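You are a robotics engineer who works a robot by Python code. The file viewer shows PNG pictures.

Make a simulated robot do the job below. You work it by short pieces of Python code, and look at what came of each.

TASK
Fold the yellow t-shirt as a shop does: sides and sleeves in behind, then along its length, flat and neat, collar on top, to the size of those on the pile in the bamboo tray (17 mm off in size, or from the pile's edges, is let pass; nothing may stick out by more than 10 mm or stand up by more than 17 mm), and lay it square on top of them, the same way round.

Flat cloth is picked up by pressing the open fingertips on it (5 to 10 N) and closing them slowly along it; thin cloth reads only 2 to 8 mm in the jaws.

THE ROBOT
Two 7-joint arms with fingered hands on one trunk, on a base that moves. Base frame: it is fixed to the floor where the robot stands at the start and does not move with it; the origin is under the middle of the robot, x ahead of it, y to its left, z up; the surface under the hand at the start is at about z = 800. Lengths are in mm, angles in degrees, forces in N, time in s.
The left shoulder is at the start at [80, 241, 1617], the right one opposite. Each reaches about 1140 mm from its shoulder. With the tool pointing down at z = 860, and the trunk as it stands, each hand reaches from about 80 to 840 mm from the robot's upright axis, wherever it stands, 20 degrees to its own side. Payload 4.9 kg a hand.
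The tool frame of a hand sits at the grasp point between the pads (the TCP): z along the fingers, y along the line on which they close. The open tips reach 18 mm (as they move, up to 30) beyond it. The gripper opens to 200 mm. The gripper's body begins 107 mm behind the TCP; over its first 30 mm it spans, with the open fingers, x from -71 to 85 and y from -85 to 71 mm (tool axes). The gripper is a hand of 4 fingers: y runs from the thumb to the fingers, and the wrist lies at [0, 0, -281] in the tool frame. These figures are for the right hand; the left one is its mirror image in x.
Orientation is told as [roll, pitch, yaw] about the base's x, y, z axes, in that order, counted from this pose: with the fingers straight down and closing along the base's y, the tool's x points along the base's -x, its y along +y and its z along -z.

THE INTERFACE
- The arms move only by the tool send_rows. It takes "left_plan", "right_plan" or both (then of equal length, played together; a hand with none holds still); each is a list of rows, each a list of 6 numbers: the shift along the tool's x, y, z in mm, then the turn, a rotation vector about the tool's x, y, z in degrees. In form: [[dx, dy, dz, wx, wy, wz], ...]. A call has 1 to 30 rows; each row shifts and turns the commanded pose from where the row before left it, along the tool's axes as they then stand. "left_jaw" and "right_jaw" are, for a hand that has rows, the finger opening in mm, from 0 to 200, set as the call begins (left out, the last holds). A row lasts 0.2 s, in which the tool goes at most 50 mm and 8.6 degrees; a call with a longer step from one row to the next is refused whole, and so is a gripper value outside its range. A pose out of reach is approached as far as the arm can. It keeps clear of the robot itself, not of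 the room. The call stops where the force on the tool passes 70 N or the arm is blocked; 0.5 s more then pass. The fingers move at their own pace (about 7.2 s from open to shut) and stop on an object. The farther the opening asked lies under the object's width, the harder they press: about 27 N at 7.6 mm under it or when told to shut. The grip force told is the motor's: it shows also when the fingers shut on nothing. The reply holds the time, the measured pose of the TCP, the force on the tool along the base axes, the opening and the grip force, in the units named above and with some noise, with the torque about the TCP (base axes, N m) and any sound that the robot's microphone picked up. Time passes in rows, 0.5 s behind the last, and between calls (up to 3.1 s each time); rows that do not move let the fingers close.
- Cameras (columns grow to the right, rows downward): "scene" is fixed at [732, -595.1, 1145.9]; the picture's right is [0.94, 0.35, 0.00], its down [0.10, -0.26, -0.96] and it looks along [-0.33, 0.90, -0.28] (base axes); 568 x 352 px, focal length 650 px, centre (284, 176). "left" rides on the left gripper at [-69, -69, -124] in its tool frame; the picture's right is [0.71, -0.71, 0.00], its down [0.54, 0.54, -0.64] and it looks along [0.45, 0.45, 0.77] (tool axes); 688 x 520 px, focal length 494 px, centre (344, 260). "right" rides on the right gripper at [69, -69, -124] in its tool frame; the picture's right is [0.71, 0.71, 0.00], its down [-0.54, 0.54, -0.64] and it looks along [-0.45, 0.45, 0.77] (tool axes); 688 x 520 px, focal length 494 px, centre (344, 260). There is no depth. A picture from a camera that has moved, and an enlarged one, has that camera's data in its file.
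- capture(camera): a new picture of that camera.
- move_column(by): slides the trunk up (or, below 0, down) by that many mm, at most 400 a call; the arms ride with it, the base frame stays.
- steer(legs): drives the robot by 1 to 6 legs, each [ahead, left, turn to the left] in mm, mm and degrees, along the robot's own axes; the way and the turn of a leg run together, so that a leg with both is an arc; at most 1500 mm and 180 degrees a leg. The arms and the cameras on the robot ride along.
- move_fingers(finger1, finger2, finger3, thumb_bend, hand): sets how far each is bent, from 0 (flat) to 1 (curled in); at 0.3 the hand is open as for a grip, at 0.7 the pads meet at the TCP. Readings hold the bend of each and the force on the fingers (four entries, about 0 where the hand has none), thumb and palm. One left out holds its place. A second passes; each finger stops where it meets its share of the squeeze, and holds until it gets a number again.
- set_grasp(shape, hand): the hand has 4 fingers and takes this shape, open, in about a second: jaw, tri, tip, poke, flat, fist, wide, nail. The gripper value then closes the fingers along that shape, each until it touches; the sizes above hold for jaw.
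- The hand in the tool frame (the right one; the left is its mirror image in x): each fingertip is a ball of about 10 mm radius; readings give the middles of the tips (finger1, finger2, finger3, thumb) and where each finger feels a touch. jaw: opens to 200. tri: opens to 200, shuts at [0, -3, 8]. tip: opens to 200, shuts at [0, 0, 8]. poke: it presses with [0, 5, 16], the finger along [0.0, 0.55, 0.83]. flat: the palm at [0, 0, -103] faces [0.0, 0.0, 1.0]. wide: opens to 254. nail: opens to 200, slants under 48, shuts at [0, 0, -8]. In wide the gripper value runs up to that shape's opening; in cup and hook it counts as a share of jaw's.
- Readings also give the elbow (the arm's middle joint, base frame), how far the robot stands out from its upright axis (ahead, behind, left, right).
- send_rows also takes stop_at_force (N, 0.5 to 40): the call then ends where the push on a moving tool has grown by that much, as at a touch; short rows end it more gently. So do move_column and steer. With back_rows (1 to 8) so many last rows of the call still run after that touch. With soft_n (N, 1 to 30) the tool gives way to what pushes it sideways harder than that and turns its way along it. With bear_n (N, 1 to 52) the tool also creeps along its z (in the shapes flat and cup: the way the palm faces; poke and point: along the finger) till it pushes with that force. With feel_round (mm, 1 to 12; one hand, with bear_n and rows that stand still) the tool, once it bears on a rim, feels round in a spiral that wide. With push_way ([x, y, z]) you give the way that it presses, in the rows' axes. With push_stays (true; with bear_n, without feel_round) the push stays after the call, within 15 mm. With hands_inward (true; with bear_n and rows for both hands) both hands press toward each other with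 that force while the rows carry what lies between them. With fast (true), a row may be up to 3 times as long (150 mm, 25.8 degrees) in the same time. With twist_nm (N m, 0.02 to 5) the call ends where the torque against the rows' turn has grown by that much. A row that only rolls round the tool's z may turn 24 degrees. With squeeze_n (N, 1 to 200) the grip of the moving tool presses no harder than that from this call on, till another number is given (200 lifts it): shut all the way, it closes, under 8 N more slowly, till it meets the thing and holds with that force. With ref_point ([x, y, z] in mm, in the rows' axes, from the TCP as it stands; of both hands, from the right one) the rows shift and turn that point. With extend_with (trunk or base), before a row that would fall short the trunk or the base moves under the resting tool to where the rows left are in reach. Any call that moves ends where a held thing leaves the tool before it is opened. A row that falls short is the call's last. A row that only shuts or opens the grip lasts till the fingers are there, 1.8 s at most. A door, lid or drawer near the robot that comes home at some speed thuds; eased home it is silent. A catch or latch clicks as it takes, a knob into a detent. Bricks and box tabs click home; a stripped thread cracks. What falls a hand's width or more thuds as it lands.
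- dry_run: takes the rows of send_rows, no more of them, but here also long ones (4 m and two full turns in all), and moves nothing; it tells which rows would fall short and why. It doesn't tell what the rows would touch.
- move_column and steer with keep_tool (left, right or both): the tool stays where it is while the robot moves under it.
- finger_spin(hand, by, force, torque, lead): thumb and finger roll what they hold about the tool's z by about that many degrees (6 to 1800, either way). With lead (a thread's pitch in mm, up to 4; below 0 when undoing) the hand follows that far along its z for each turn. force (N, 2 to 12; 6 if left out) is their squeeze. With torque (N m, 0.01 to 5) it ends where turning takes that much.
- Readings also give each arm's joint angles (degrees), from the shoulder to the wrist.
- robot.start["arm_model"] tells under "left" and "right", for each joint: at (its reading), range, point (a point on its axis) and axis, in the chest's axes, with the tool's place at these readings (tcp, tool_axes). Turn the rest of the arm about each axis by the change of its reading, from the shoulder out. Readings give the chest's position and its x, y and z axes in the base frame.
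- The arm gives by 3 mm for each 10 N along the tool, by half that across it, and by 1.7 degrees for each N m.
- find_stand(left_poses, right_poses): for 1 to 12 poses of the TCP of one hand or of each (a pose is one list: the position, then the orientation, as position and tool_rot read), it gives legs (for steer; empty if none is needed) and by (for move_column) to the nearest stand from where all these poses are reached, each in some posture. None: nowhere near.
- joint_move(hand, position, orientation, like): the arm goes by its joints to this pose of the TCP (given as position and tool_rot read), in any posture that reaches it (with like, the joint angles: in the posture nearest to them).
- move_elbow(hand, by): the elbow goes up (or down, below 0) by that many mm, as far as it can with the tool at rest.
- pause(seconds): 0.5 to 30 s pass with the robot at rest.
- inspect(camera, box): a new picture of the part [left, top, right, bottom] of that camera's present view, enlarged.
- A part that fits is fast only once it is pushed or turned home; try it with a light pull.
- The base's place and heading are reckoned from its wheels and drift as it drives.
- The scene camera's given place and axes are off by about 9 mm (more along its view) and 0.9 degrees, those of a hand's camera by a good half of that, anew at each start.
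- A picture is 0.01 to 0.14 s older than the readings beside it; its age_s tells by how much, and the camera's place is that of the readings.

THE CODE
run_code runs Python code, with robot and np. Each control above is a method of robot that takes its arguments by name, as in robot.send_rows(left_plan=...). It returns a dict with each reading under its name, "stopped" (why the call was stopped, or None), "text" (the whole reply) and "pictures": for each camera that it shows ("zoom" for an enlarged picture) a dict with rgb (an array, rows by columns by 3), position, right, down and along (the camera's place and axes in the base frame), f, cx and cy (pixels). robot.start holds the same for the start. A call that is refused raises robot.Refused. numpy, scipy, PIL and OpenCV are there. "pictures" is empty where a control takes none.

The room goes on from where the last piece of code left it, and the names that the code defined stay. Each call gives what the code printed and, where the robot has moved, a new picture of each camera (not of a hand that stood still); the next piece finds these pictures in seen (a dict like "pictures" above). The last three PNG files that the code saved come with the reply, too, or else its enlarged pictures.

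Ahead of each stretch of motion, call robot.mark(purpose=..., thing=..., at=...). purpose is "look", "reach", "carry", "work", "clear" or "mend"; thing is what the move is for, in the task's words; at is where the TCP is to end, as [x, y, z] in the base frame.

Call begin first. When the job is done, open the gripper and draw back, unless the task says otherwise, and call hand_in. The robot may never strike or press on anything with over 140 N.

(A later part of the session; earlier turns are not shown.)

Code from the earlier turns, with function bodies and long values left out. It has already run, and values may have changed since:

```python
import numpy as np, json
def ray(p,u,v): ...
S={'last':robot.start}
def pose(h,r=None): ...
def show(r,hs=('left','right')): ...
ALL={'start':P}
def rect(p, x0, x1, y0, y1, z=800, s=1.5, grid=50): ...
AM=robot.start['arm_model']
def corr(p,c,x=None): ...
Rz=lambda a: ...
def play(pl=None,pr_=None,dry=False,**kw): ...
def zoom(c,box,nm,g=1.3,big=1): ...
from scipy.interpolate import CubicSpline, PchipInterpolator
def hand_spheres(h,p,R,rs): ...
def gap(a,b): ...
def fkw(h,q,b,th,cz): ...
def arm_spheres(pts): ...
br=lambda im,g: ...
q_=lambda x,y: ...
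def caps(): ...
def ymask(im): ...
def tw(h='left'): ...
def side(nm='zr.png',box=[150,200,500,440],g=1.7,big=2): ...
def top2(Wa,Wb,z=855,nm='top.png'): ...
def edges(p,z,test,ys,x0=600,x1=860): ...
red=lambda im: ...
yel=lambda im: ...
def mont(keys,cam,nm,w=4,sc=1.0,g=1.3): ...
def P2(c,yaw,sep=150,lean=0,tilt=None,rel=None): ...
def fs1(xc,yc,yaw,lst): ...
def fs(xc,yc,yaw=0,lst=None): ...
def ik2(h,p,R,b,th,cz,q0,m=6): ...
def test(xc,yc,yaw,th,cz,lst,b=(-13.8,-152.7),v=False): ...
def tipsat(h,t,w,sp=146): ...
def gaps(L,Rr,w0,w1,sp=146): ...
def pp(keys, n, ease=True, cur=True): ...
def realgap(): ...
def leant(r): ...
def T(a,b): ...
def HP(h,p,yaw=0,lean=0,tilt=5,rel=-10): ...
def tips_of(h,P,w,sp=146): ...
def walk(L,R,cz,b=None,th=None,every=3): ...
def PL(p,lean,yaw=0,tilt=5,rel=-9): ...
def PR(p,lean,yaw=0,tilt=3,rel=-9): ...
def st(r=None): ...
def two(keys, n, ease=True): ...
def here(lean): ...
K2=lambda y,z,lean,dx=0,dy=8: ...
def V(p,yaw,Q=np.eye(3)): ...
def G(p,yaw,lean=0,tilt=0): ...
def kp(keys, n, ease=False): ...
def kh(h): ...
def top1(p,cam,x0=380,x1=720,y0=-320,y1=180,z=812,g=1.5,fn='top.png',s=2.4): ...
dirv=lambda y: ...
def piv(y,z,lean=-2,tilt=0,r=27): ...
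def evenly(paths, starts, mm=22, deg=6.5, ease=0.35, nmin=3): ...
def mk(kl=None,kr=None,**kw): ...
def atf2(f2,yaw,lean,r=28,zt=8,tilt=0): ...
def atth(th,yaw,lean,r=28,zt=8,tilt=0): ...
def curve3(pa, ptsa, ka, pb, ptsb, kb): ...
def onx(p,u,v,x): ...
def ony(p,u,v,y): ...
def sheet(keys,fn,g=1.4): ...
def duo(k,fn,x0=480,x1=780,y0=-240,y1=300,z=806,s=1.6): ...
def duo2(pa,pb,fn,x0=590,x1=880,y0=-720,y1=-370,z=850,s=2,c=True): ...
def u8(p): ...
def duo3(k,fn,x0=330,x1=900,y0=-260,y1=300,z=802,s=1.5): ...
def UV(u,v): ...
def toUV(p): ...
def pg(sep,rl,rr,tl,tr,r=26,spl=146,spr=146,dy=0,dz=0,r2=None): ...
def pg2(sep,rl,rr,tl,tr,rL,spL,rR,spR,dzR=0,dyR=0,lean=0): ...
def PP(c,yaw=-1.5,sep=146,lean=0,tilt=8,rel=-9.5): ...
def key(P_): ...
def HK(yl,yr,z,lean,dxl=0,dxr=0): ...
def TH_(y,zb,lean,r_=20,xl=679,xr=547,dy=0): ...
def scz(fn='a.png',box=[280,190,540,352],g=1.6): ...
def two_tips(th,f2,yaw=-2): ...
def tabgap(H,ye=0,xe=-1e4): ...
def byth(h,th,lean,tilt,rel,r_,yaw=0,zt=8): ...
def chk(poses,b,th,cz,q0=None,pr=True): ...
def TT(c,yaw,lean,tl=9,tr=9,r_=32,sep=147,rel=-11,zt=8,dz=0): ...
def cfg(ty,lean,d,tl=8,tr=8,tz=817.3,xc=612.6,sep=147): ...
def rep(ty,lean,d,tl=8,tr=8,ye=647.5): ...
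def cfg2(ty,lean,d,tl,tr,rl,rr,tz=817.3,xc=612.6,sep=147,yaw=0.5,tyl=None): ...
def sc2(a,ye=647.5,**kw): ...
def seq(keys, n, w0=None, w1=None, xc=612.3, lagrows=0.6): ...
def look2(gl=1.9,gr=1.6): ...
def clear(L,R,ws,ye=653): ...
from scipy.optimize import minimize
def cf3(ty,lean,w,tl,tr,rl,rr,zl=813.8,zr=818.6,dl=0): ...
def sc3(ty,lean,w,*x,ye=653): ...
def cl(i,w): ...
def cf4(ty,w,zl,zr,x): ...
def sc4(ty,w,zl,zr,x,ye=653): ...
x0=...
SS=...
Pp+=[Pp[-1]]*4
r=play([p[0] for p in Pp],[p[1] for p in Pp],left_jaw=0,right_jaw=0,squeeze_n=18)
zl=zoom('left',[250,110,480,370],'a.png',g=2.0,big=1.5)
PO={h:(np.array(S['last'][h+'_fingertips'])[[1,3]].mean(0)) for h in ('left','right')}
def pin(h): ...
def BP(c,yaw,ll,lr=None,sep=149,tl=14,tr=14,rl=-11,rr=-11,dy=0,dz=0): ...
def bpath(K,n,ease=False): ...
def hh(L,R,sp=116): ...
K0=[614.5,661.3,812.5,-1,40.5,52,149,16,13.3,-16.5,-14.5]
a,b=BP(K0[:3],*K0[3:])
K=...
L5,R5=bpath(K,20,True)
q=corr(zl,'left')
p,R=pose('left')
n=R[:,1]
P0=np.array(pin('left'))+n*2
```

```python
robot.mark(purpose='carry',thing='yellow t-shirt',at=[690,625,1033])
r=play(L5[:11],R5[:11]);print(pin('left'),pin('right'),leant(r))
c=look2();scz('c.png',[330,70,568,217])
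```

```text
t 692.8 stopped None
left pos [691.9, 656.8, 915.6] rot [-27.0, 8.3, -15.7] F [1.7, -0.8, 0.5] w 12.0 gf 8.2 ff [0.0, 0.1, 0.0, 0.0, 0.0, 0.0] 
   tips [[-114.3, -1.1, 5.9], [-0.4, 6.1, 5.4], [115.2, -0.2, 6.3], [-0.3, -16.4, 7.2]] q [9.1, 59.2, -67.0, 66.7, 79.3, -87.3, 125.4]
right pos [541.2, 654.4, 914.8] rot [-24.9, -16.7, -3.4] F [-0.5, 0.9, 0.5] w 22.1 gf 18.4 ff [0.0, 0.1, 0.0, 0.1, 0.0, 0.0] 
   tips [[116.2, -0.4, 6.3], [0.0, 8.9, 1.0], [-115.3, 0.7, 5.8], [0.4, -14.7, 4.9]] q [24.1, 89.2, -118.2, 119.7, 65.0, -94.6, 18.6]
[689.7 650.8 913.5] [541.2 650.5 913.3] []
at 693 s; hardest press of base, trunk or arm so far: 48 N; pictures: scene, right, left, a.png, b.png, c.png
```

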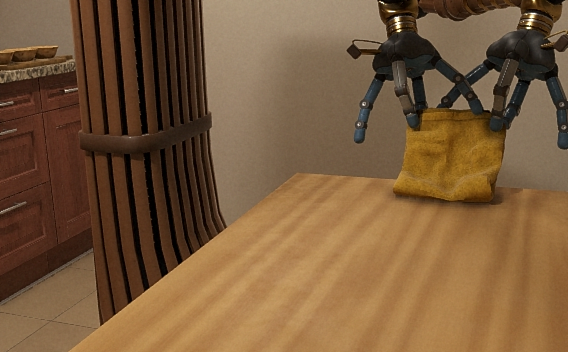

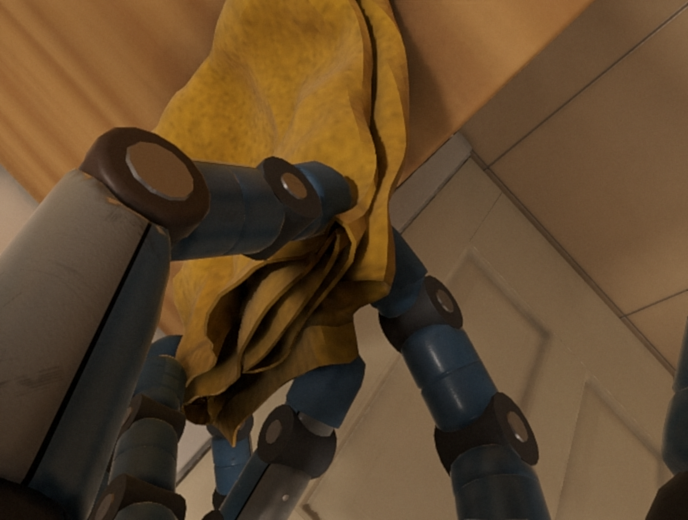

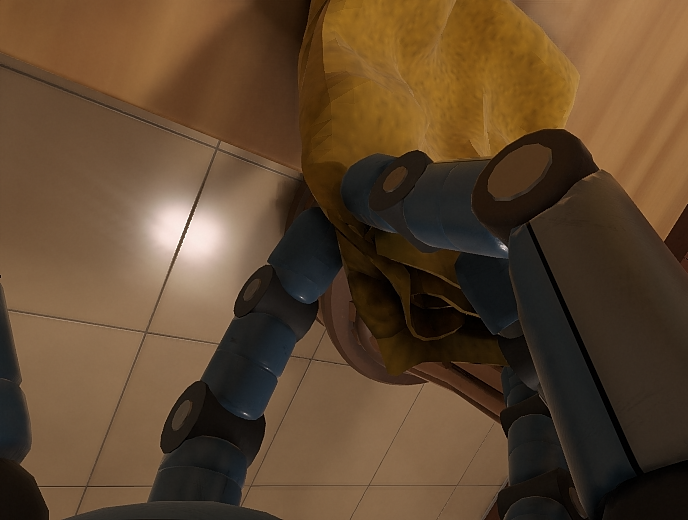

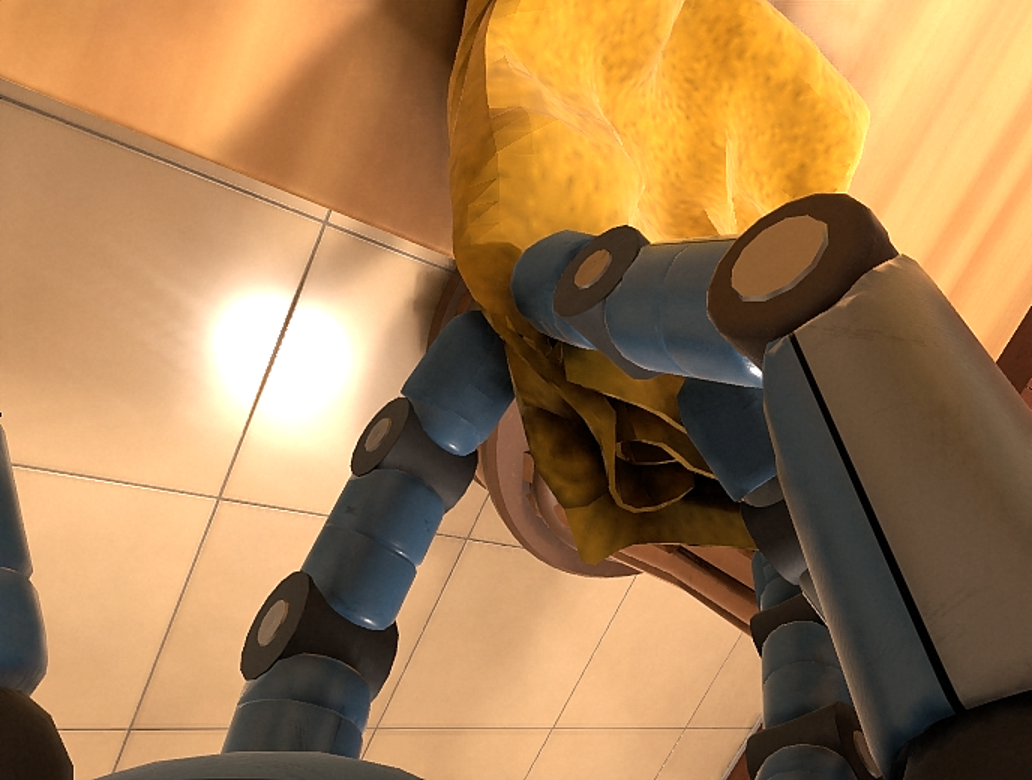

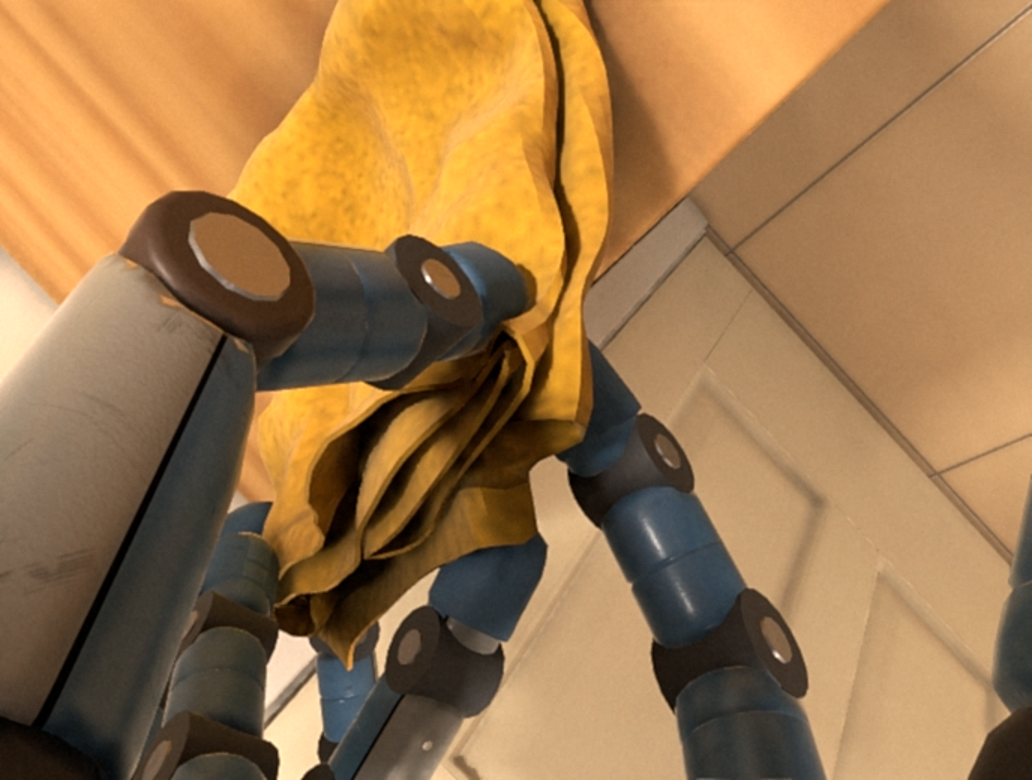

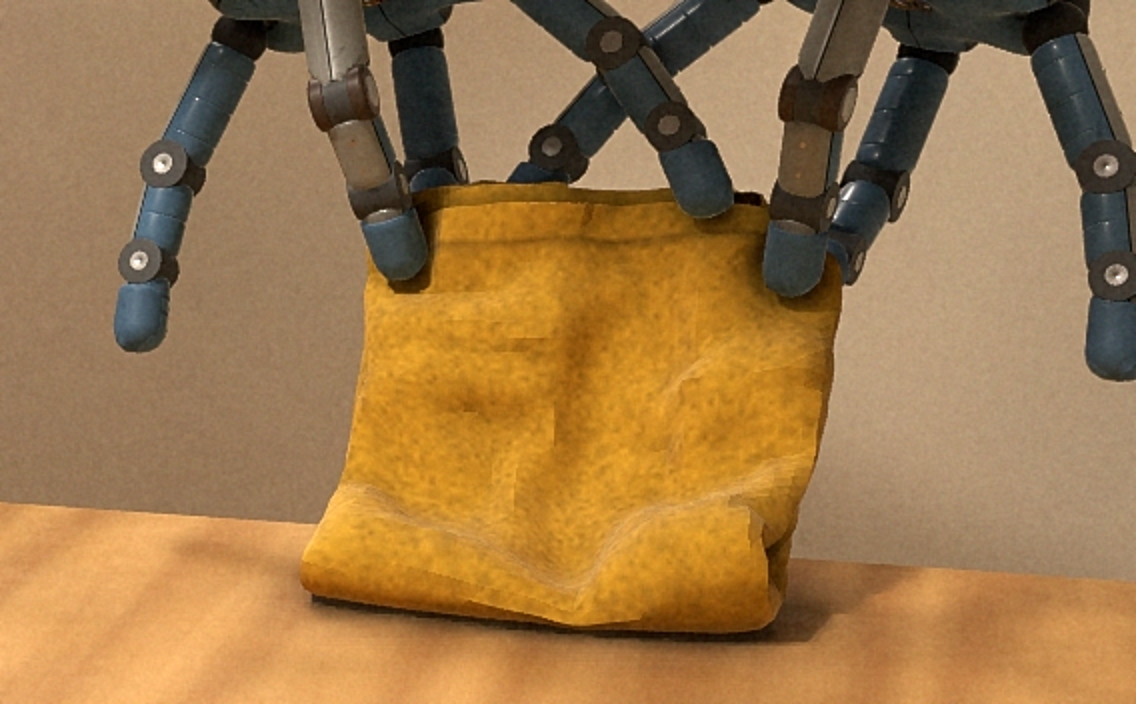

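```python
r=play(L5[11:],R5[11:],left_jaw=0,right_jaw=0,squeeze_n=18);print(pin('left'),pin('right'),leant(r))
c=look2();zs=scz('c.png',[330,30,568,217])
```

```text
t 696.2 stopped None
left pos [691.1, 628.4, 1034.9] rot [-2.8, 13.6, -10.7] F [-0.1, -1.7, 0.9] w 11.5 gf 8.4 ff [0.0, 0.1, 0.0, 0.0, 0.1, 0.1] 
   tips [[-114.3, -1.1, 5.9], [-0.1, 6.8, 5.5], [115.2, -0.2, 6.3], [-0.3, -15.5, 7.5]] q [-4.9, 76.3, -70.9, 56.8, 79.9, -104.7, 139.1]
right pos [538.7, 623.0, 1033.4] rot [3.1, -13.9, -10.7] F [-1.2, 0.4, -0.4] w 21.8 gf 18.3 ff [0.0, 0.0, 0.1, 0.1, 0.0, 0.0] 
   tips [[116.2, -0.4, 6.3], [0.7, 10.0, 2.5], [-115.3, 0.7, 5.8], [0.8, -13.2, 4.6]] q [51.6, 95.2, -101.4, 135.2, 70.8, -76.9, 7.8]
[ 689.   623.8 1030.5] [ 538.7  620.2 1030.3] []
at 697 s; hardest press of base, trunk or arm so far: 48 N; pictures: scene, right, left, a.png, b.png, c.png
```

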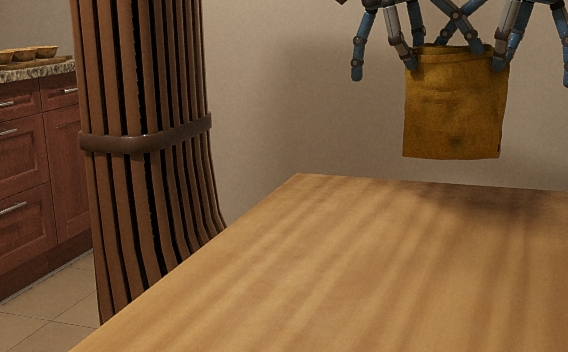

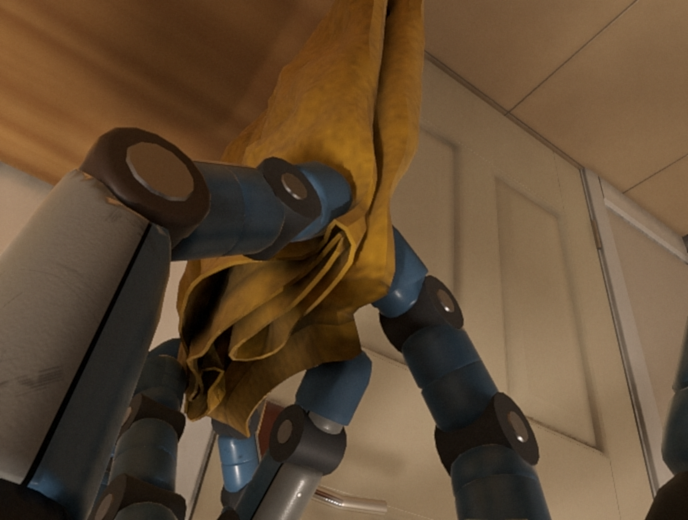

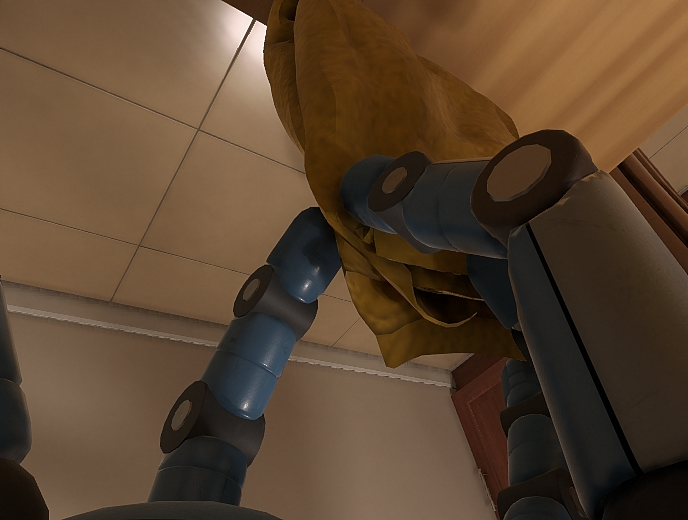

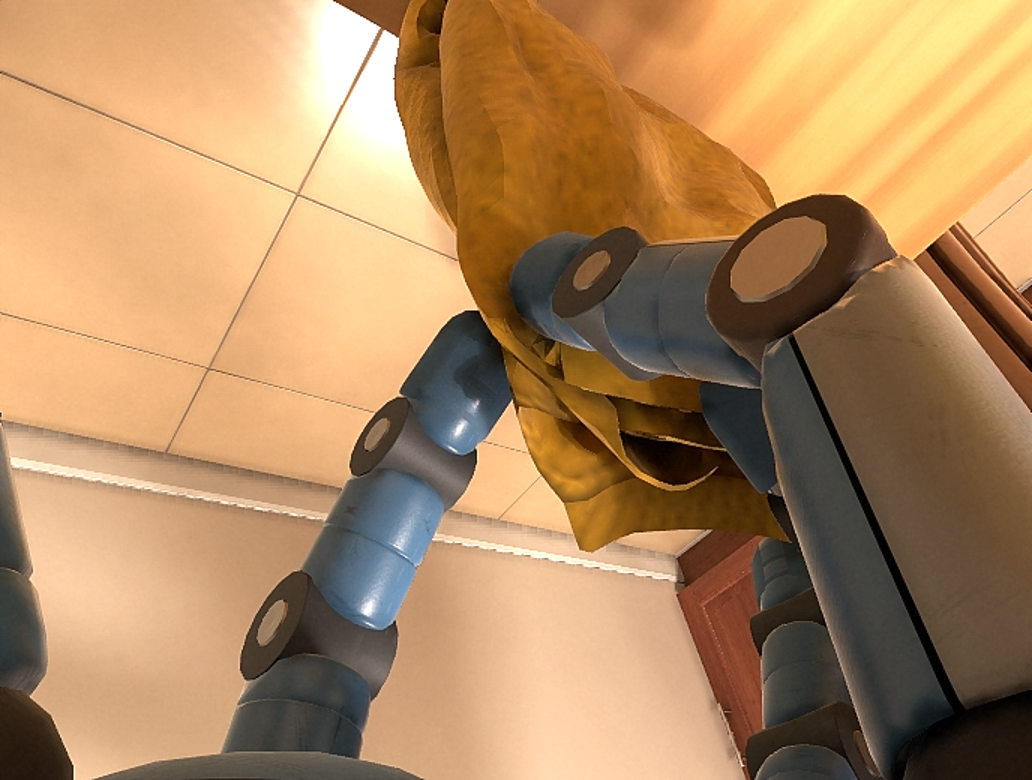

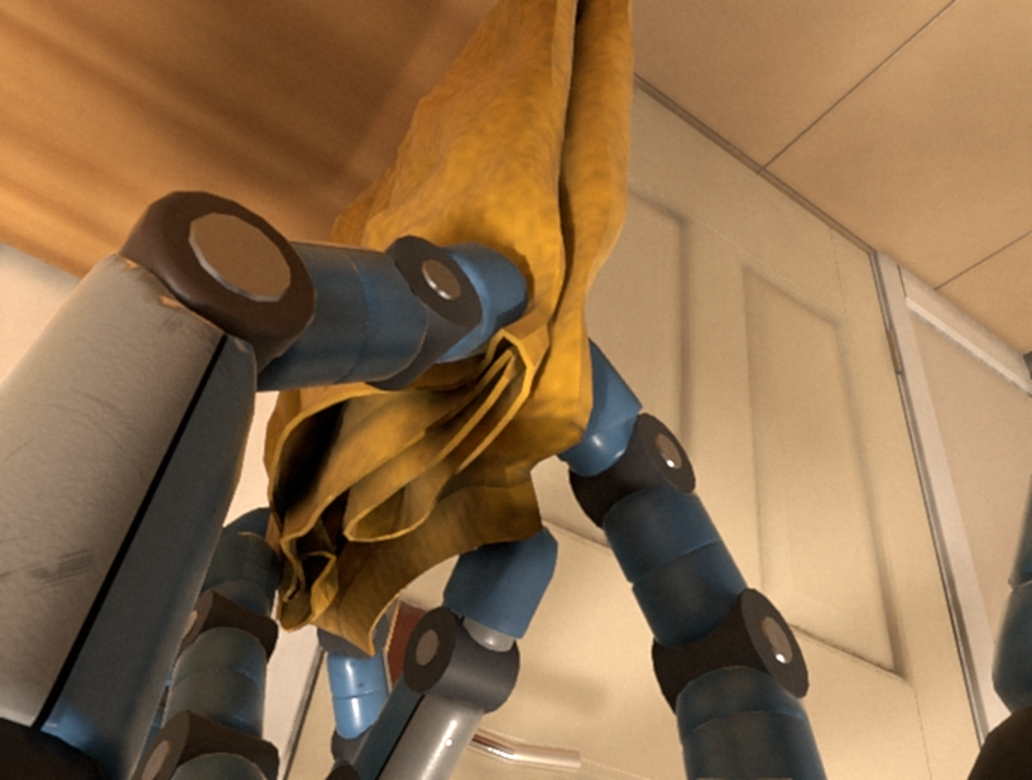

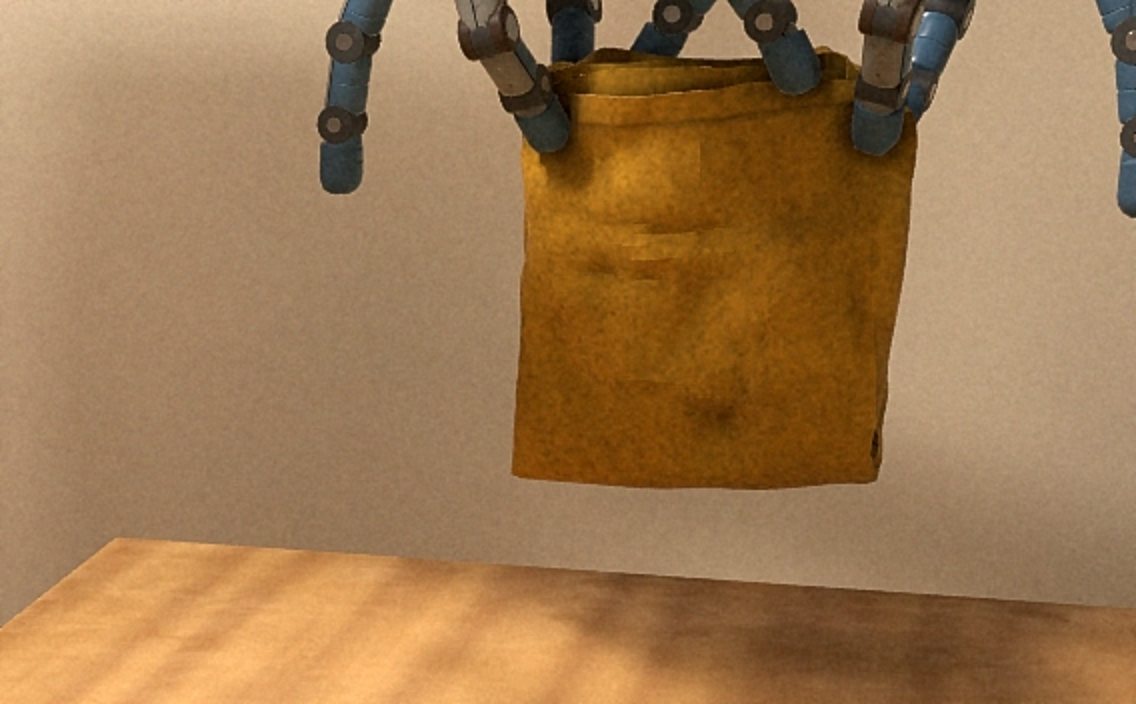

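```python
print(zs['rgb'].shape);sx=1136/zs['rgb'].shape[1];sy=704/zs['rgb'].shape[0]
for nm,(u,v) in dict(bl=(513,475),br=(878,480),bm=(740,489),tl=(523,135),tr=(917,125),ml=(520,300),mr=(898,300),thR=(545,130),thL=(876,133),hem=(660,94),top=(620,48),tipL=(825,46)).items():
    print(nm,ony(zs,u/sx,v/sy,612).round(1))
print(tw('left')[3],tw('right')[3])
```

```text
(352, 568, 3)
bl [526.8 612.  852.3]
br [701.9 612.  862.2]
bm [638.1 612.  853.1]
tl [ 525.7  612.  1022.7]
tr [ 707.   612.  1031.3]
ml [527.1 612.  941.6]
mr [704.7 612.  949.7]
thR [ 536.3  612.  1025.3]
thL [ 689.3  612.  1027.3]
hem [ 590.1  612.  1043.5]
top [ 570.4  612.  1064.8]
tipL [ 664.   612.  1066.7]
[ 686.9  613.1 1028.3] [ 536.8  610.2 1028.1]
at 697 s; hardest press of base, trunk or arm so far: 48 N; pictures: none, as the robot has not moved
```

```python
def sim(steps,q=None,every=1):
    # steps: (pairpose,b,th,cz)
    q=dict(q or {h:np.array(S['last'][h+'_joint angles']) for h in ('left','right')})
    for i,(P_,b,th,cz) in enumerate(steps):
        pts={};es=[]
        for h,p in zip(('left','right'),P_):
            q[h],e=ik2(h,p[0],p[1],b,th,cz,q[h]);pts[h]=fkw(h,q[h],b,th,cz)[2];es.append(e)
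        if i%every==0 or i==len(steps)-1:
            HL=hand_spheres('left',*P_[0],[120,15]*2);HR=hand_spheres('right',*P_[1],[120,15]*2);aL=arm_spheres(pts['left']);aR=arm_spheres(pts['right'])
            al=np.r_[aL,aR];m=al[al[:,0]+al[:,3]>600]
            print(i,f"e{es[0]:.0f}/{es[1]:.0f} g{min(gap(aL,np.r_[HR,aR]),gap(aR,HL)):.0f} top{(m[:,2]+m[:,3]).max() if len(m) else 0:.0f} L{np.round(q['left']).astype(int).tolist()} el{np.round(pts['left'][3]).astype(int).tolist()} R{np.round(q['right']).astype(int).tolist()} el{np.round(pts['right'][3]).astype(int).tolist()}")
    return q
print(AM['left']['range'],AM['right']['range'])
b0=np.array([-16.3,784.3]);c0=np.array([614,622,1030.]);b1=np.array([-16.3,-150]);c1=c0+[0,b1[1]-b0[1],0]
b2=np.array([-85,-470.]);cz=1290
st1=[(BP(c1,.7,0),b1,.7,1363+(cz-1363)*s) for s in np.linspace(0,1,4)]
st2=[(BP(c1,.7,0),b1+(b2-b1)*s,.7-48.7*s,cz) for s in np.linspace(0,1,13)[1:]]
q1=sim(st1+st2,every=3)
Kl=[[*c1,.7,0,0],[700,-380,1040,1.5,0,0],[725,-420,1020,1.5,0,0],[728,-522,950,1.5,-18,-18],[731,-597,860,1.5,-28,-28]]
Ll,Rl=bpath(Kl,24);q2=sim([((a,b),b2,-48,cz) for a,b in zip(Ll,Rl)],q1,3)
```

```text
[[-107.0, 107.0], [-66.0, 124.0], [-147.0, 147.0], [2.0, 147.0], [-164.0, 164.0], [-115.0, 115.0], [-172.0, 172.0]] [[-107.0, 107.0], [-66.0, 124.0], [-147.0, 147.0], [2.0, 147.0], [-164.0, 164.0], [-115.0, 115.0], [-172.0, 172.0]]
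0 e0/0 g138 top1340 L[-6, 77, -71, 53, 80, -104, 137] el[493, 11, 1274] R[51, 95, -102, 133, 71, -77, 7] el[383, -707, 1394]
3 e0/0 g130 top1340 L[-6, 81, -69, 54, 82, -109, 139] el[499, 10, 1237] R[52, 100, -93, 134, 81, -79, 5] el[373, -710, 1365]
6 e0/0 g140 top1340 L[22, 80, -74, 76, 89, -109, 146] el[535, 33, 1224] R[25, 99, -94, 120, 82, -81, 5] el[377, -712, 1356]
9 e0/0 g140 top1340 L[49, 80, -77, 90, 93, -109, 146] el[535, 33, 1221] R[0, 97, -95, 103, 82, -81, 0] el[348, -705, 1344]
12 e0/0 g129 top1340 L[76, 81, -80, 99, 95, -109, 140] el[504, 12, 1228] R[-23, 95, -95, 84, 83, -81, -7] el[300, -688, 1331]
15 e0/0 g105 top1340 L[101, 83, -82, 100, 95, -109, 129] el[448, -38, 1241] R[-48, 94, -95, 62, 83, -81, -17] el[236, -653, 1318]
0 e0/0 g104 top1343 L[98, 84, -81, 97, 95, -109, 129] el[465, -54, 1246] R[-48, 94, -94, 59, 84, -81, -21] el[236, -653, 1318]
3 e0/0 g103 top1349 L[90, 85, -81, 88, 95, -108, 127] el[504, -97, 1256] R[-48, 93, -94, 49, 85, -80, -31] el[235, -645, 1315]
6 e0/0 g102 top1349 L[86, 85, -81, 82, 94, -108, 126] el[525, -127, 1261] R[-49, 93, -93, 42, 85, -80, -36] el[235, -642, 1312]
9 e0/0 g104 top1340 L[83, 85, -82, 79, 94, -107, 126] el[537, -147, 1258] R[-49, 92, -93, 39, 85, -79, -40] el[235, -639, 1306]
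12 e0/0 g110 top1323 L[80, 84, -83, 77, 93, -106, 127] el[548, -170, 1253] R[-46, 91, -93, 42, 85, -77, -40] el[238, -667, 1297]
15 e0/0 g118 top1303 L[70, 85, -88, 72, 89, -108, 133] el[577, -243, 1251] R[-34, 86, -90, 51, 88, -70, -42] el[232, -759, 1264]
18 e0/0 g121 top1292 L[59, 84, -93, 63, 86, -109, 135] el[591, -324, 1240] R[-27, 81, -86, 53, 91, -65, -49] el[216, -813, 1222]
21 e0/0 g121 top1271 L[50, 81, -96, 52, 83, -109, 134] el[590, -396, 1219] R[-24, 76, -84, 50, 94, -63, -57] el[202, -833, 1186]
23 e0/0 g120 top1253 L[43, 79, -98, 42, 82, -107, 132] el[580, -447, 1201] R[-23, 73, -83, 46, 96, -62, -64] el[196, -835, 1165]
at 697 s; hardest press of base, trunk or arm so far: 48 N; pictures: none, as the robot has not moved
```

```python
def margin(q):
    o=[]
    for h in ('left','right'):
        rg=np.array(AM[h]['range']);m=np.minimum(q[h]-rg[:,0],rg[:,1]-q[h]);m[5]+=20;o.append(m.min())
    return min(o)
def test(b2,th2,cz,b1=(-50,-200)):
    b1=np.array(b1,float);b2=np.array(b2,float);c1=c0+np.r_[b1-b0,0]
    steps=[(BP(c1,.7,0),b1,.7,1363+(cz-1363)*s) for s in (0,.5,1)]+[(BP(c1,.7,0),b1+(b2-b1)*s,.7+(th2-.7)*s,cz) for s in np.linspace(0,1,6)[1:]]
    Kl=[[*c1,.7,0,0],[700,-400,1040,1.5,0,0],[725,-420,1020,1.5,0,0],[728,-522,950,1.5,-18,-18],[731,-597,860,1.5,-28,-28],[731,-680,900,1.5,-20,-20]]
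    steps+=[((a,b),b2,th2,cz) for a,b in zip(*bpath(Kl,12))]
    q={h:np.array(S['last'][h+'_joint angles']) for h in ('left','right')};E=0;M=99;T=0;Gm=999;mq4=99
    for P_,b,th,z in steps:
        pts={}
        for h,p in zip(('left','right'),P_):
            q[h],e=ik2(h,p[0],p[1],b,th,z,q[h]);pts[h]=fkw(h,q[h],b,th,z)[2];E=max(E,e)
        M=min(M,margin(q));aL=arm_spheres(pts['left']);aR=arm_spheres(pts['right']);al=np.r_[aL,aR];m=al[al[:,0]+al[:,3]>600];T=max(T,(m[:,2]+m[:,3]).max())
        Gm=min(Gm,gap(aL,aR))
    return f"E{E:.1f} M{M:.0f} top{T:.0f} g{Gm:.0f} L{np.round(q['left']).astype(int).tolist()} R{np.round(q['right']).astype(int).tolist()} elR{np.round(pts['right'][3]).astype(int).tolist()}"
for b2,th2 in [((-85,-400),-30),((-85,-400),-45),((-85,-470),-15),((-85,-470),-30),((-85,-470),-42),((-85,-550),0),((-85,-550),-15),((-85,-550),-30)]:
    for cz in (1290,1363): print(b2,th2,cz,test(b2,th2,cz))
```

```text
(-85, -400) -30 1290 E64.8 M13 top1350 g96 L[1, 74, -36, 22, 29, -107, 123] R[14, 78, -90, 71, 91, -65, -54] elR[205, -924, 1196]
(-85, -400) -30 1363 E75.6 M14 top1350 g88 L[0, 68, -25, 22, 17, -102, 121] R[13, 72, -91, 66, 88, -62, -58] elR[204, -908, 1228]
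(-85, -400) -45 1290 E21.4 M13 top1350 g106 L[22, 80, -79, 22, 72, -106, 127] R[-10, 78, -85, 50, 94, -68, -67] elR[184, -843, 1199]
(-85, -400) -45 1363 E33.2 M14 top1350 g110 L[22, 72, -64, 22, 55, -103, 126] R[-13, 72, -84, 44, 92, -64, -72] elR[185, -820, 1234]
(-85, -470) -15 1290 E84.4 M13 top1350 g62 L[-13, 73, -18, 22, 9, -105, 116] R[32, 79, -95, 88, 86, -61, -38] elR[257, -1018, 1204]
(-85, -470) -15 1363 E94.8 M14 top1350 g54 L[-15, 68, -9, 22, 0, -100, 115] R[32, 74, -98, 84, 82, -58, -41] elR[255, -1006, 1236]
(-85, -470) -30 1290 E38.3 M13 top1350 g95 L[8, 77, -63, 22, 54, -106, 123] R[10, 78, -91, 73, 89, -64, -47] elR[225, -968, 1197]
(-85, -470) -30 1363 E49.7 M14 top1350 g87 L[7, 70, -49, 22, 39, -103, 121] R[9, 72, -92, 69, 85, -60, -50] elR[222, -953, 1228]
(-85, -470) -42 1290 E4.1 M13 top1350 g104 L[23, 81, -91, 22, 83, -105, 124] R[-8, 77, -87, 58, 91, -65, -57] elR[200, -910, 1197]
(-85, -470) -42 1363 E16.4 M14 top1350 g104 L[23, 74, -80, 22, 69, -102, 124] R[-11, 72, -87, 53, 89, -62, -61] elR[199, -890, 1230]
(-85, -550) 0 1290 E103.6 M13 top1350 g-7 L[-28, 72, 0, 22, -11, -102, 108] R[47, 82, -99, 101, 80, -58, -23] elR[325, -1087, 1220]
(-85, -550) 0 1363 E113.8 M14 top1365 g-8 L[-29, 68, 6, 22, -16, -96, 107] R[47, 77, -104, 97, 76, -54, -24] elR[322, -1077, 1252]
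(-85, -550) -15 1290 E56.9 M13 top1350 g50 L[-5, 75, -44, 22, 33, -106, 116] R[26, 80, -96, 88, 83, -60, -30] elR[291, -1057, 1207]
(-85, -550) -15 1363 E67.9 M14 top1350 g51 L[-7, 69, -30, 22, 19, -102, 114] R[25, 74, -98, 85, 79, -57, -32] elR[286, -1046, 1236]
(-85, -550) -30 1290 E11.6 M13 top1350 g84 L[14, 81, -86, 22, 77, -105, 120] R[4, 78, -91, 73, 86, -62, -40] elR[250, -1008, 1200]
(-85, -550) -30 1363 E23.6 M14 top1350 g79 L[14, 74, -73, 22, 62, -102, 120] R[3, 72, -92, 69, 83, -59, -43] elR[245, -994, 1229]
at 697 s; hardest press of base, trunk or arm so far: 48 N; pictures: none, as the robot has not moved
```

```python
def leg(b,th=None):
    x,y,t=S['last']['robot x, y, heading'];d=Rz(-t)@np.array([b[0]-x,b[1]-y,0]);return [float(d[0]),float(d[1]),0. if th is None else float(th-t)]
robot.mark(purpose='carry',thing='yellow t-shirt',at=[657,-356,1035])
r=robot.steer(legs=[leg((-50,-200))]);show(r);print(r['robot x, y, heading'],r['chest position'],leant(r),pin('left'),pin('right'))
```

```text
t 702.8 stopped None
left pos [661.6, -361.9, 1034.5] rot [-2.8, 13.6, -10.1] F [-0.3, -0.8, 2.2] w 11.5 gf 8.3 ff [0.0, 0.1, 0.1, 0.0, 0.0, 0.0] 
   tips [[-114.3, -1.1, 5.9], [-0.1, 6.8, 5.5], [115.2, -0.2, 6.3], [0.0, -16.0, 6.9]] q [-4.8, 76.3, -70.8, 56.9, 79.9, -104.7, 139.2]
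right pos [509.6, -368.1, 1033.1] rot [3.1, -13.8, -10.1] F [-1.7, 0.9, 2.2] w 21.8 gf 17.9 ff [0.1, 0.0, 0.1, 0.0, 0.0, 0.0] 
   tips [[116.2, -0.4, 6.3], [0.7, 10.0, 2.5], [-115.3, 0.7, 5.8], [0.8, -13.2, 4.6]] q [51.4, 95.1, -101.4, 135.1, 70.8, -77.0, 7.9]
[-49.4, -211.8, 1.2] [-38.0, -215.1, 1363.0] [] [ 659.5 -366.5 1030.1] [ 509.7 -370.9 1030. ]
at 703 s; hardest press of base, trunk or arm so far: 48 N; pictures: scene, right, left
```

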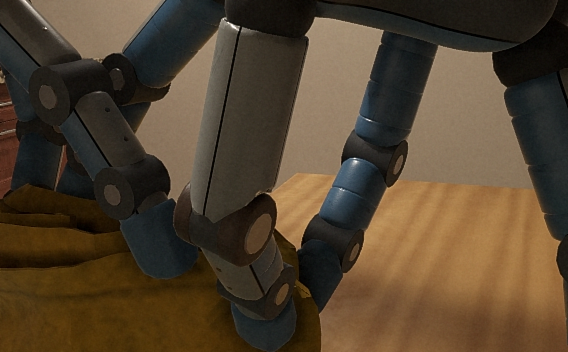

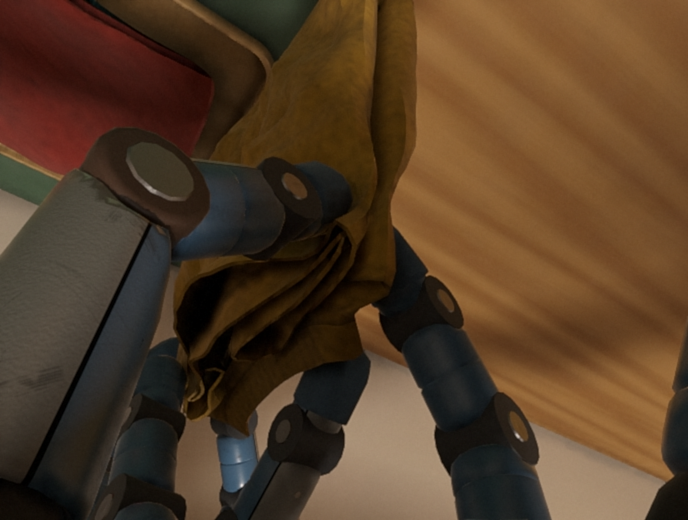

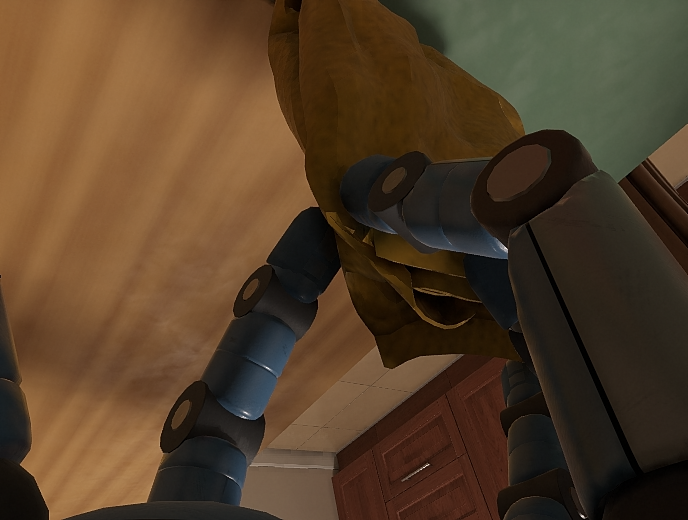

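```python
c=caps();L_=corr(c['left'],'left');R_=corr(c['right'],'right')
br(rect(R_,560,960,-620,-280,z=836,s=2.4),2.0).save('a.png')
br(rect(L_,150,750,-560,-200,z=800,s=1.6),2.0).save('b.png')
zoom('right',[0,0,330,250],'c.png',g=2.2,big=1.6);print(len(ALL),type(ALL), list(ALL.keys())[-20:] if isinstance(ALL,dict) else type(ALL[0]))
```

```text
74 <class 'dict'> ['w3', 'w4', 'w5', 'w6', 'w7', 'w8', 'w9', 'w10', 'w11', 'w12', 'w13', 'w14', 'w15', 'x1', 'x2', 'x3', 'x3s', 'x4', 'x5', 'x6']
at 704 s; hardest press of base, trunk or arm so far: 48 N; pictures: a.png, b.png, c.png
```

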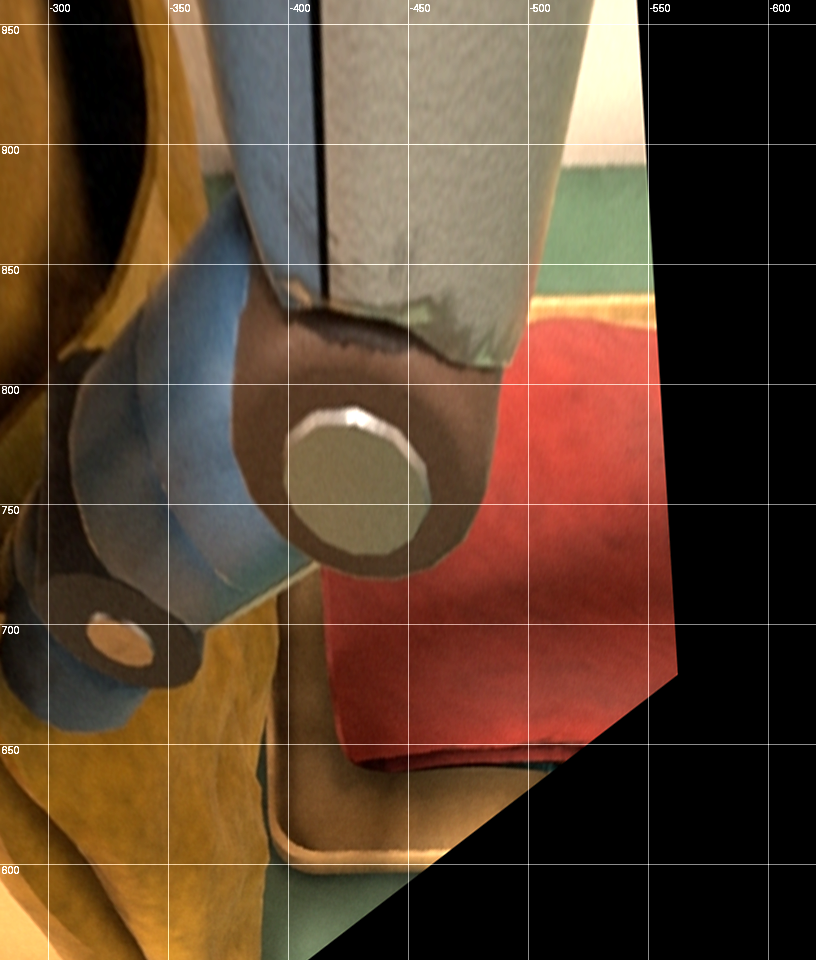

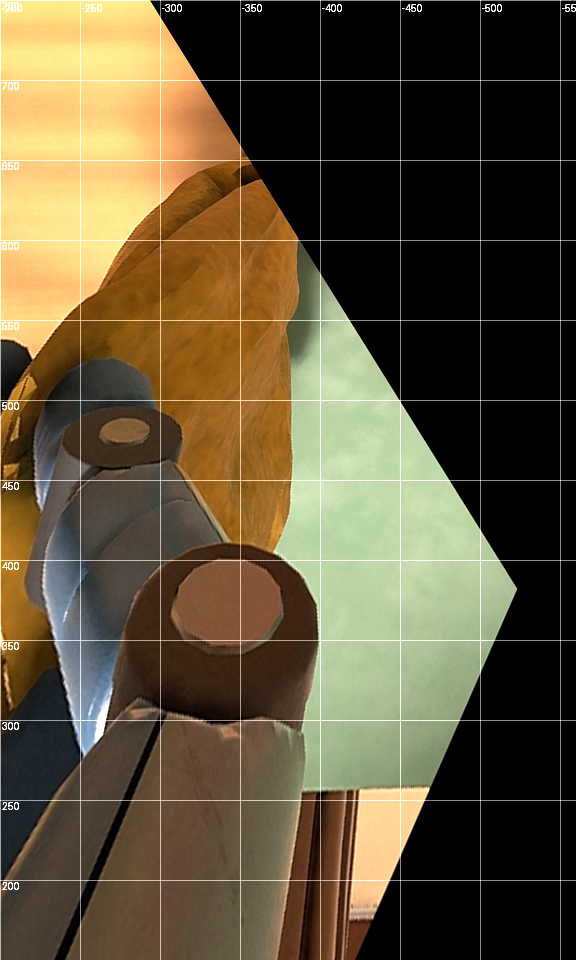

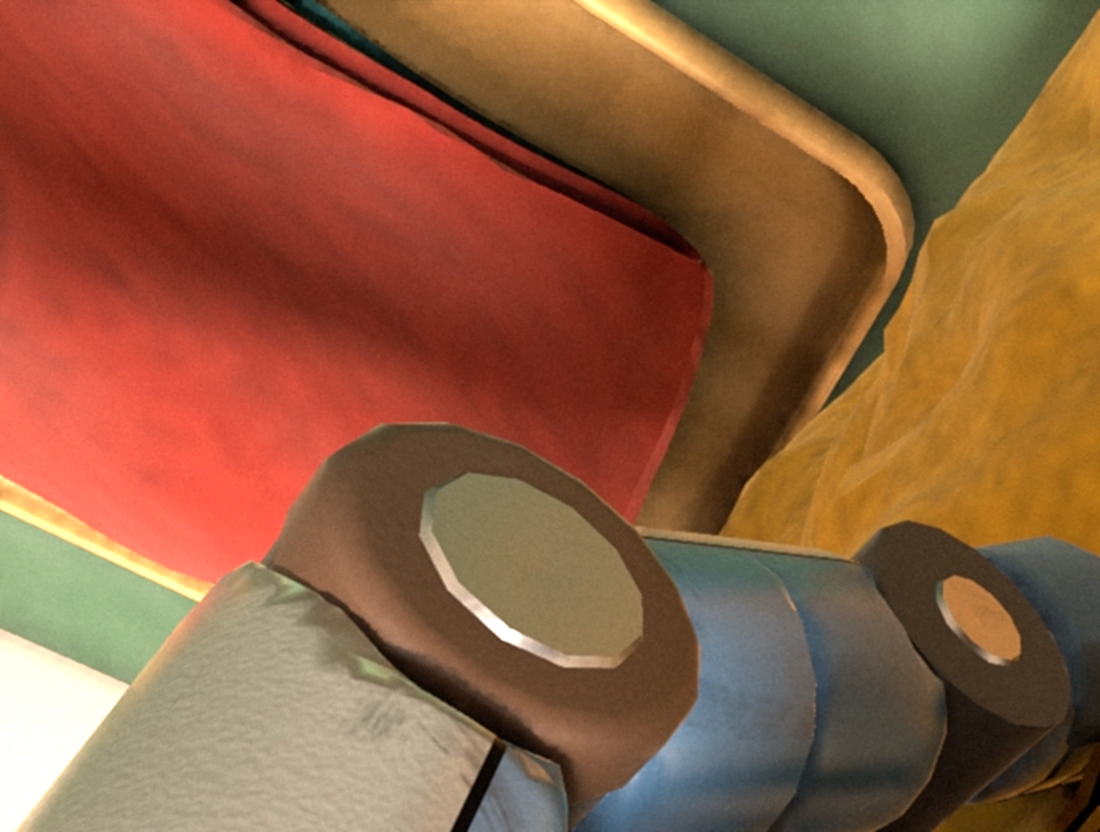

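```python
import linecache,re
def arcs(pts):
    x,y,t=S['last']['robot x, y, heading'];o=[]
    for X,Y,T in pts:
        dt=T-t;k=1 if abs(dt)<1e-3 else np.radians(dt/2)/np.sin(np.radians(dt/2));d=Rz(-(t+dt/2))@np.array([X-x,Y-y,0])*k;o.append([float(d[0]),float(d[1]),float(dt)]);x,y,t=X,Y,T
    return o
Pn=(pose('left'),pose('right'));bb=np.array([[-49.4,-211.8,1.2],[-80,-335,-23],[-76,-470,-48]])
steps=[(Pn,bb[0,:2],1.2,z) for z in (1363,1320,1283)]+[(Pn,(bb[j]+(bb[j+1]-bb[j])*s)[:2],(bb[j]+(bb[j+1]-bb[j])*s)[2],1283) for j in (0,1) for s in (.25,.5,.75,1)]
q=sim(steps,every=2);print(arcs(bb[1:]))
robot.mark(purpose='carry',thing='yellow t-shirt',at=[661,-362,1035])
r=robot.move_column(by=-80,keep_tool='both');show(r);print(r['chest position'],leant(r),pin('left'),pin('right'))
```

```text
0 e0/0 g139 top1340 L[-6, 77, -71, 53, 80, -104, 137] el[459, -47, 1275] R[51, 95, -102, 133, 71, -76, 6] el[353, -767, 1393]
2 e0/0 g130 top1340 L[-6, 82, -69, 54, 83, -109, 139] el[465, -48, 1237] R[53, 100, -92, 134, 82, -79, 4] el[342, -770, 1361]
4 e0/0 g142 top1340 L[20, 80, -73, 74, 89, -109, 146] el[503, -22, 1223] R[28, 99, -93, 121, 82, -80, 3] el[338, -770, 1353]
6 e0/0 g145 top1340 L[45, 80, -76, 88, 93, -109, 148] el[513, -17, 1218] R[5, 98, -94, 106, 83, -81, -1] el[309, -763, 1343]
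8 e0/0 g142 top1340 L[72, 80, -78, 101, 96, -109, 146] el[506, -22, 1217] R[-16, 97, -94, 93, 83, -81, -6] el[280, -753, 1333]
10 e0/0 g122 top1340 L[99, 82, -80, 108, 97, -109, 139] el[467, -49, 1226] R[-37, 95, -94, 79, 83, -81, -12] el[243, -736, 1324]
[[-6.801824544138083, -127.71081587557838, -24.2], [82.30269542060711, -108.4409728858221, -25.0]]
t 705.6 stopped None
left pos [660.8, -361.5, 1035.5] rot [-2.8, 13.6, -10.1] F [-0.7, -0.8, 1.0] w 11.5 gf 7.2 ff [0.1, 0.0, 0.0, 0.0, 0.1, 0.0] 
   tips [[-114.3, -1.1, 5.9], [-0.1, 6.8, 5.5], [115.2, -0.2, 6.3], [-0.1, -15.0, 7.6]] q [-5.2, 81.1, -68.0, 57.4, 82.6, -109.7, 141.1]
right pos [509.1, -368.3, 1034.0] rot [3.0, -13.9, -10.1] F [0.3, 1.0, 0.7] w 21.8 gf 17.7 ff [0.1, 0.0, 0.0, 0.0, 0.0, 0.0] 
   tips [[116.2, -0.4, 6.3], [0.7, 10.0, 2.5], [-115.3, 0.7, 5.8], [0.8, -13.2, 4.6]] q [53.0, 100.5, -91.6, 135.7, 81.7, -79.5, 5.5]
[-38.7, -213.7, 1285.6] [] [ 658.7 -366.1 1031.1] [ 509.2 -371.1 1030.9]
at 706 s; hardest press of base, trunk or arm so far: 48 N; pictures: scene
```

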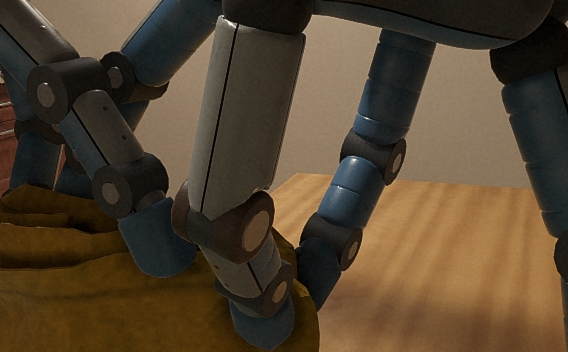

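```python
r=robot.steer(legs=arcs(bb[1:]),keep_tool='both');show(r);print(r['robot x, y, heading'],r['chest position'],leant(r),pin('left'),pin('right'),r['left_elbow'],r['right_elbow']);_=realgap();print(r['text'][-300:])
```

```text
t 713.9 stopped None
left pos [660.8, -358.0, 1034.2] rot [-2.7, 13.6, -9.8] F [-1.1, -1.5, 0.7] w 11.8 gf 8.0 ff [0.0, 0.1, 0.1, 0.0, 0.1, 0.0] 
   tips [[-114.3, -1.1, 5.9], [-0.1, 6.8, 5.5], [115.2, -0.2, 6.3], [-0.1, -15.0, 7.6]] q [98.4, 76.2, -75.1, 110.0, 94.2, -115.3, 141.0]
right pos [509.3, -365.5, 1033.2] rot [3.1, -13.8, -9.7] F [-0.5, 0.9, 0.5] w 21.8 gf 18.0 ff [0.0, 0.1, 0.0, 0.1, 0.0, 0.0] 
   tips [[116.2, -0.4, 6.3], [0.7, 10.0, 2.5], [-115.3, 0.7, 5.8], [0.8, -13.2, 4.6]] q [-36.1, 96.0, -94.2, 81.1, 83.3, -81.1, -9.9]
[-71.8, -472.4, -47.5] [-64.5, -472.0, 1282.7] [] [ 658.7 -362.6 1029.7] [ 509.4 -368.3 1030.1] [466.0, -55.0, 1186.0] [250.0, -742.0, 1326.0]
Larm 115 Rarm 202 hands 11 fk err [8, 7]
el left (down, up): [-301.0, 539.0]
robot x, y, heading: [-71.8, -472.4, -47.5]
stands out: [560.0, 300.0, 770.0, 340.0]
chest position: [-64.5, -472.0, 1282.7]
chest axes: [[0.6766, -0.7363, -0.0027], [0.7363, 0.6766, -0.0046], [0.0052, 0.0011, 1.0]]
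hardest press of base, trunk or arm so far: 48 N
at 714 s; hardest press of base, trunk or arm so far: 48 N; pictures: scene, left
```

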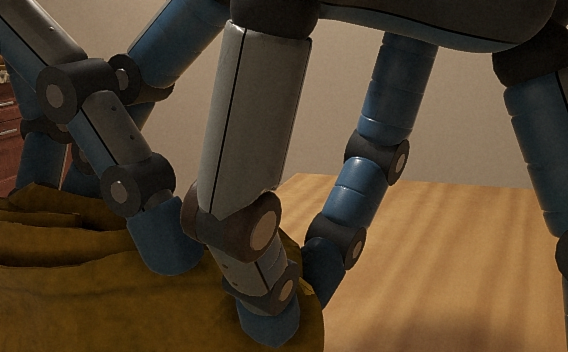

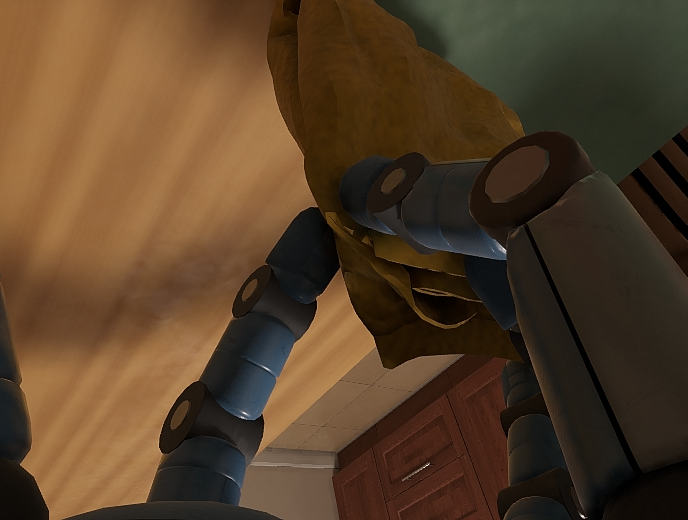

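```python
c=caps();ALL['y1']=c;R_=corr(c['right'],'right');L_=corr(c['left'],'left')
br(rect(R_,580,900,-580,-360,z=813,s=3,grid=20),2.0).save('a.png')
br(rect(R_,580,900,-580,-360,z=836,s=3,grid=20),2.0).save('b.png')
for k,v in ALL.items():
    try:
        vs=v if isinstance(v,dict) and 'rgb' not in v else {'?':v}
        print(k,[(cc,np.round(p['position']).astype(int).tolist()) for cc,p in vs.items() if cc!='scene' and p['position'][1]<-380])
    except Exception as e: print(k,'err')
```

```text
start []
look1 []
look2 []
h1 []
p1 []
f1 []
f2 []
f3 []
f4 []
f5 []
r1 []
s0 []
s1 []
o1 []
h2 []
n1 []
n2 []
o2 []
h3 []
l1 []
l2 []
l3 []
l4 []
o3 []
c0 []
hang []
d1 [('right', [319, -444, 1173]), ('left', [504, -714, 1177])]
va [('left', [785, -563, 1183]), ('right', [382, -489, 1095])]
vb [('left', [740, -630, 1175]), ('right', [358, -526, 1083])]
wa [('?', [780, -593, 1182])]
wb [('?', [698, -604, 1176])]
wa2 [('?', [775, -624, 1183])]
wb2 [('?', [690, -628, 1187])]
wa3 [('?', [793, -624, 1176])]
wb3 [('?', [704, -628, 1183])]
lift2 [('left', [880, -632, 1220]), ('right', [544, -617, 1210])]
lift3 [('left', [600, -567, 1196])]
fd []
u1 []
u2 []
u3 []
u4 []
u5 []
u6 []
u7 []
u8 []
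u9 []
u10 []
u11 []
u12 []
u14 []
v1 []
w1 []
w2 []
w3 []
w4 []
w5 []
w6 []
w7 []
w8 []
w9 []
w10 []
w11 []
w12 []
w13 []
w14 []
w15 []
x1 []
x2 []
x3 []
x3s []
x4 []
x5 []
x6 []
y1 [('left', [746, -438, 1141]), ('right', [402, -424, 1132])]
at 714 s; hardest press of base, trunk or arm so far: 48 N; pictures: a.png, b.png
```

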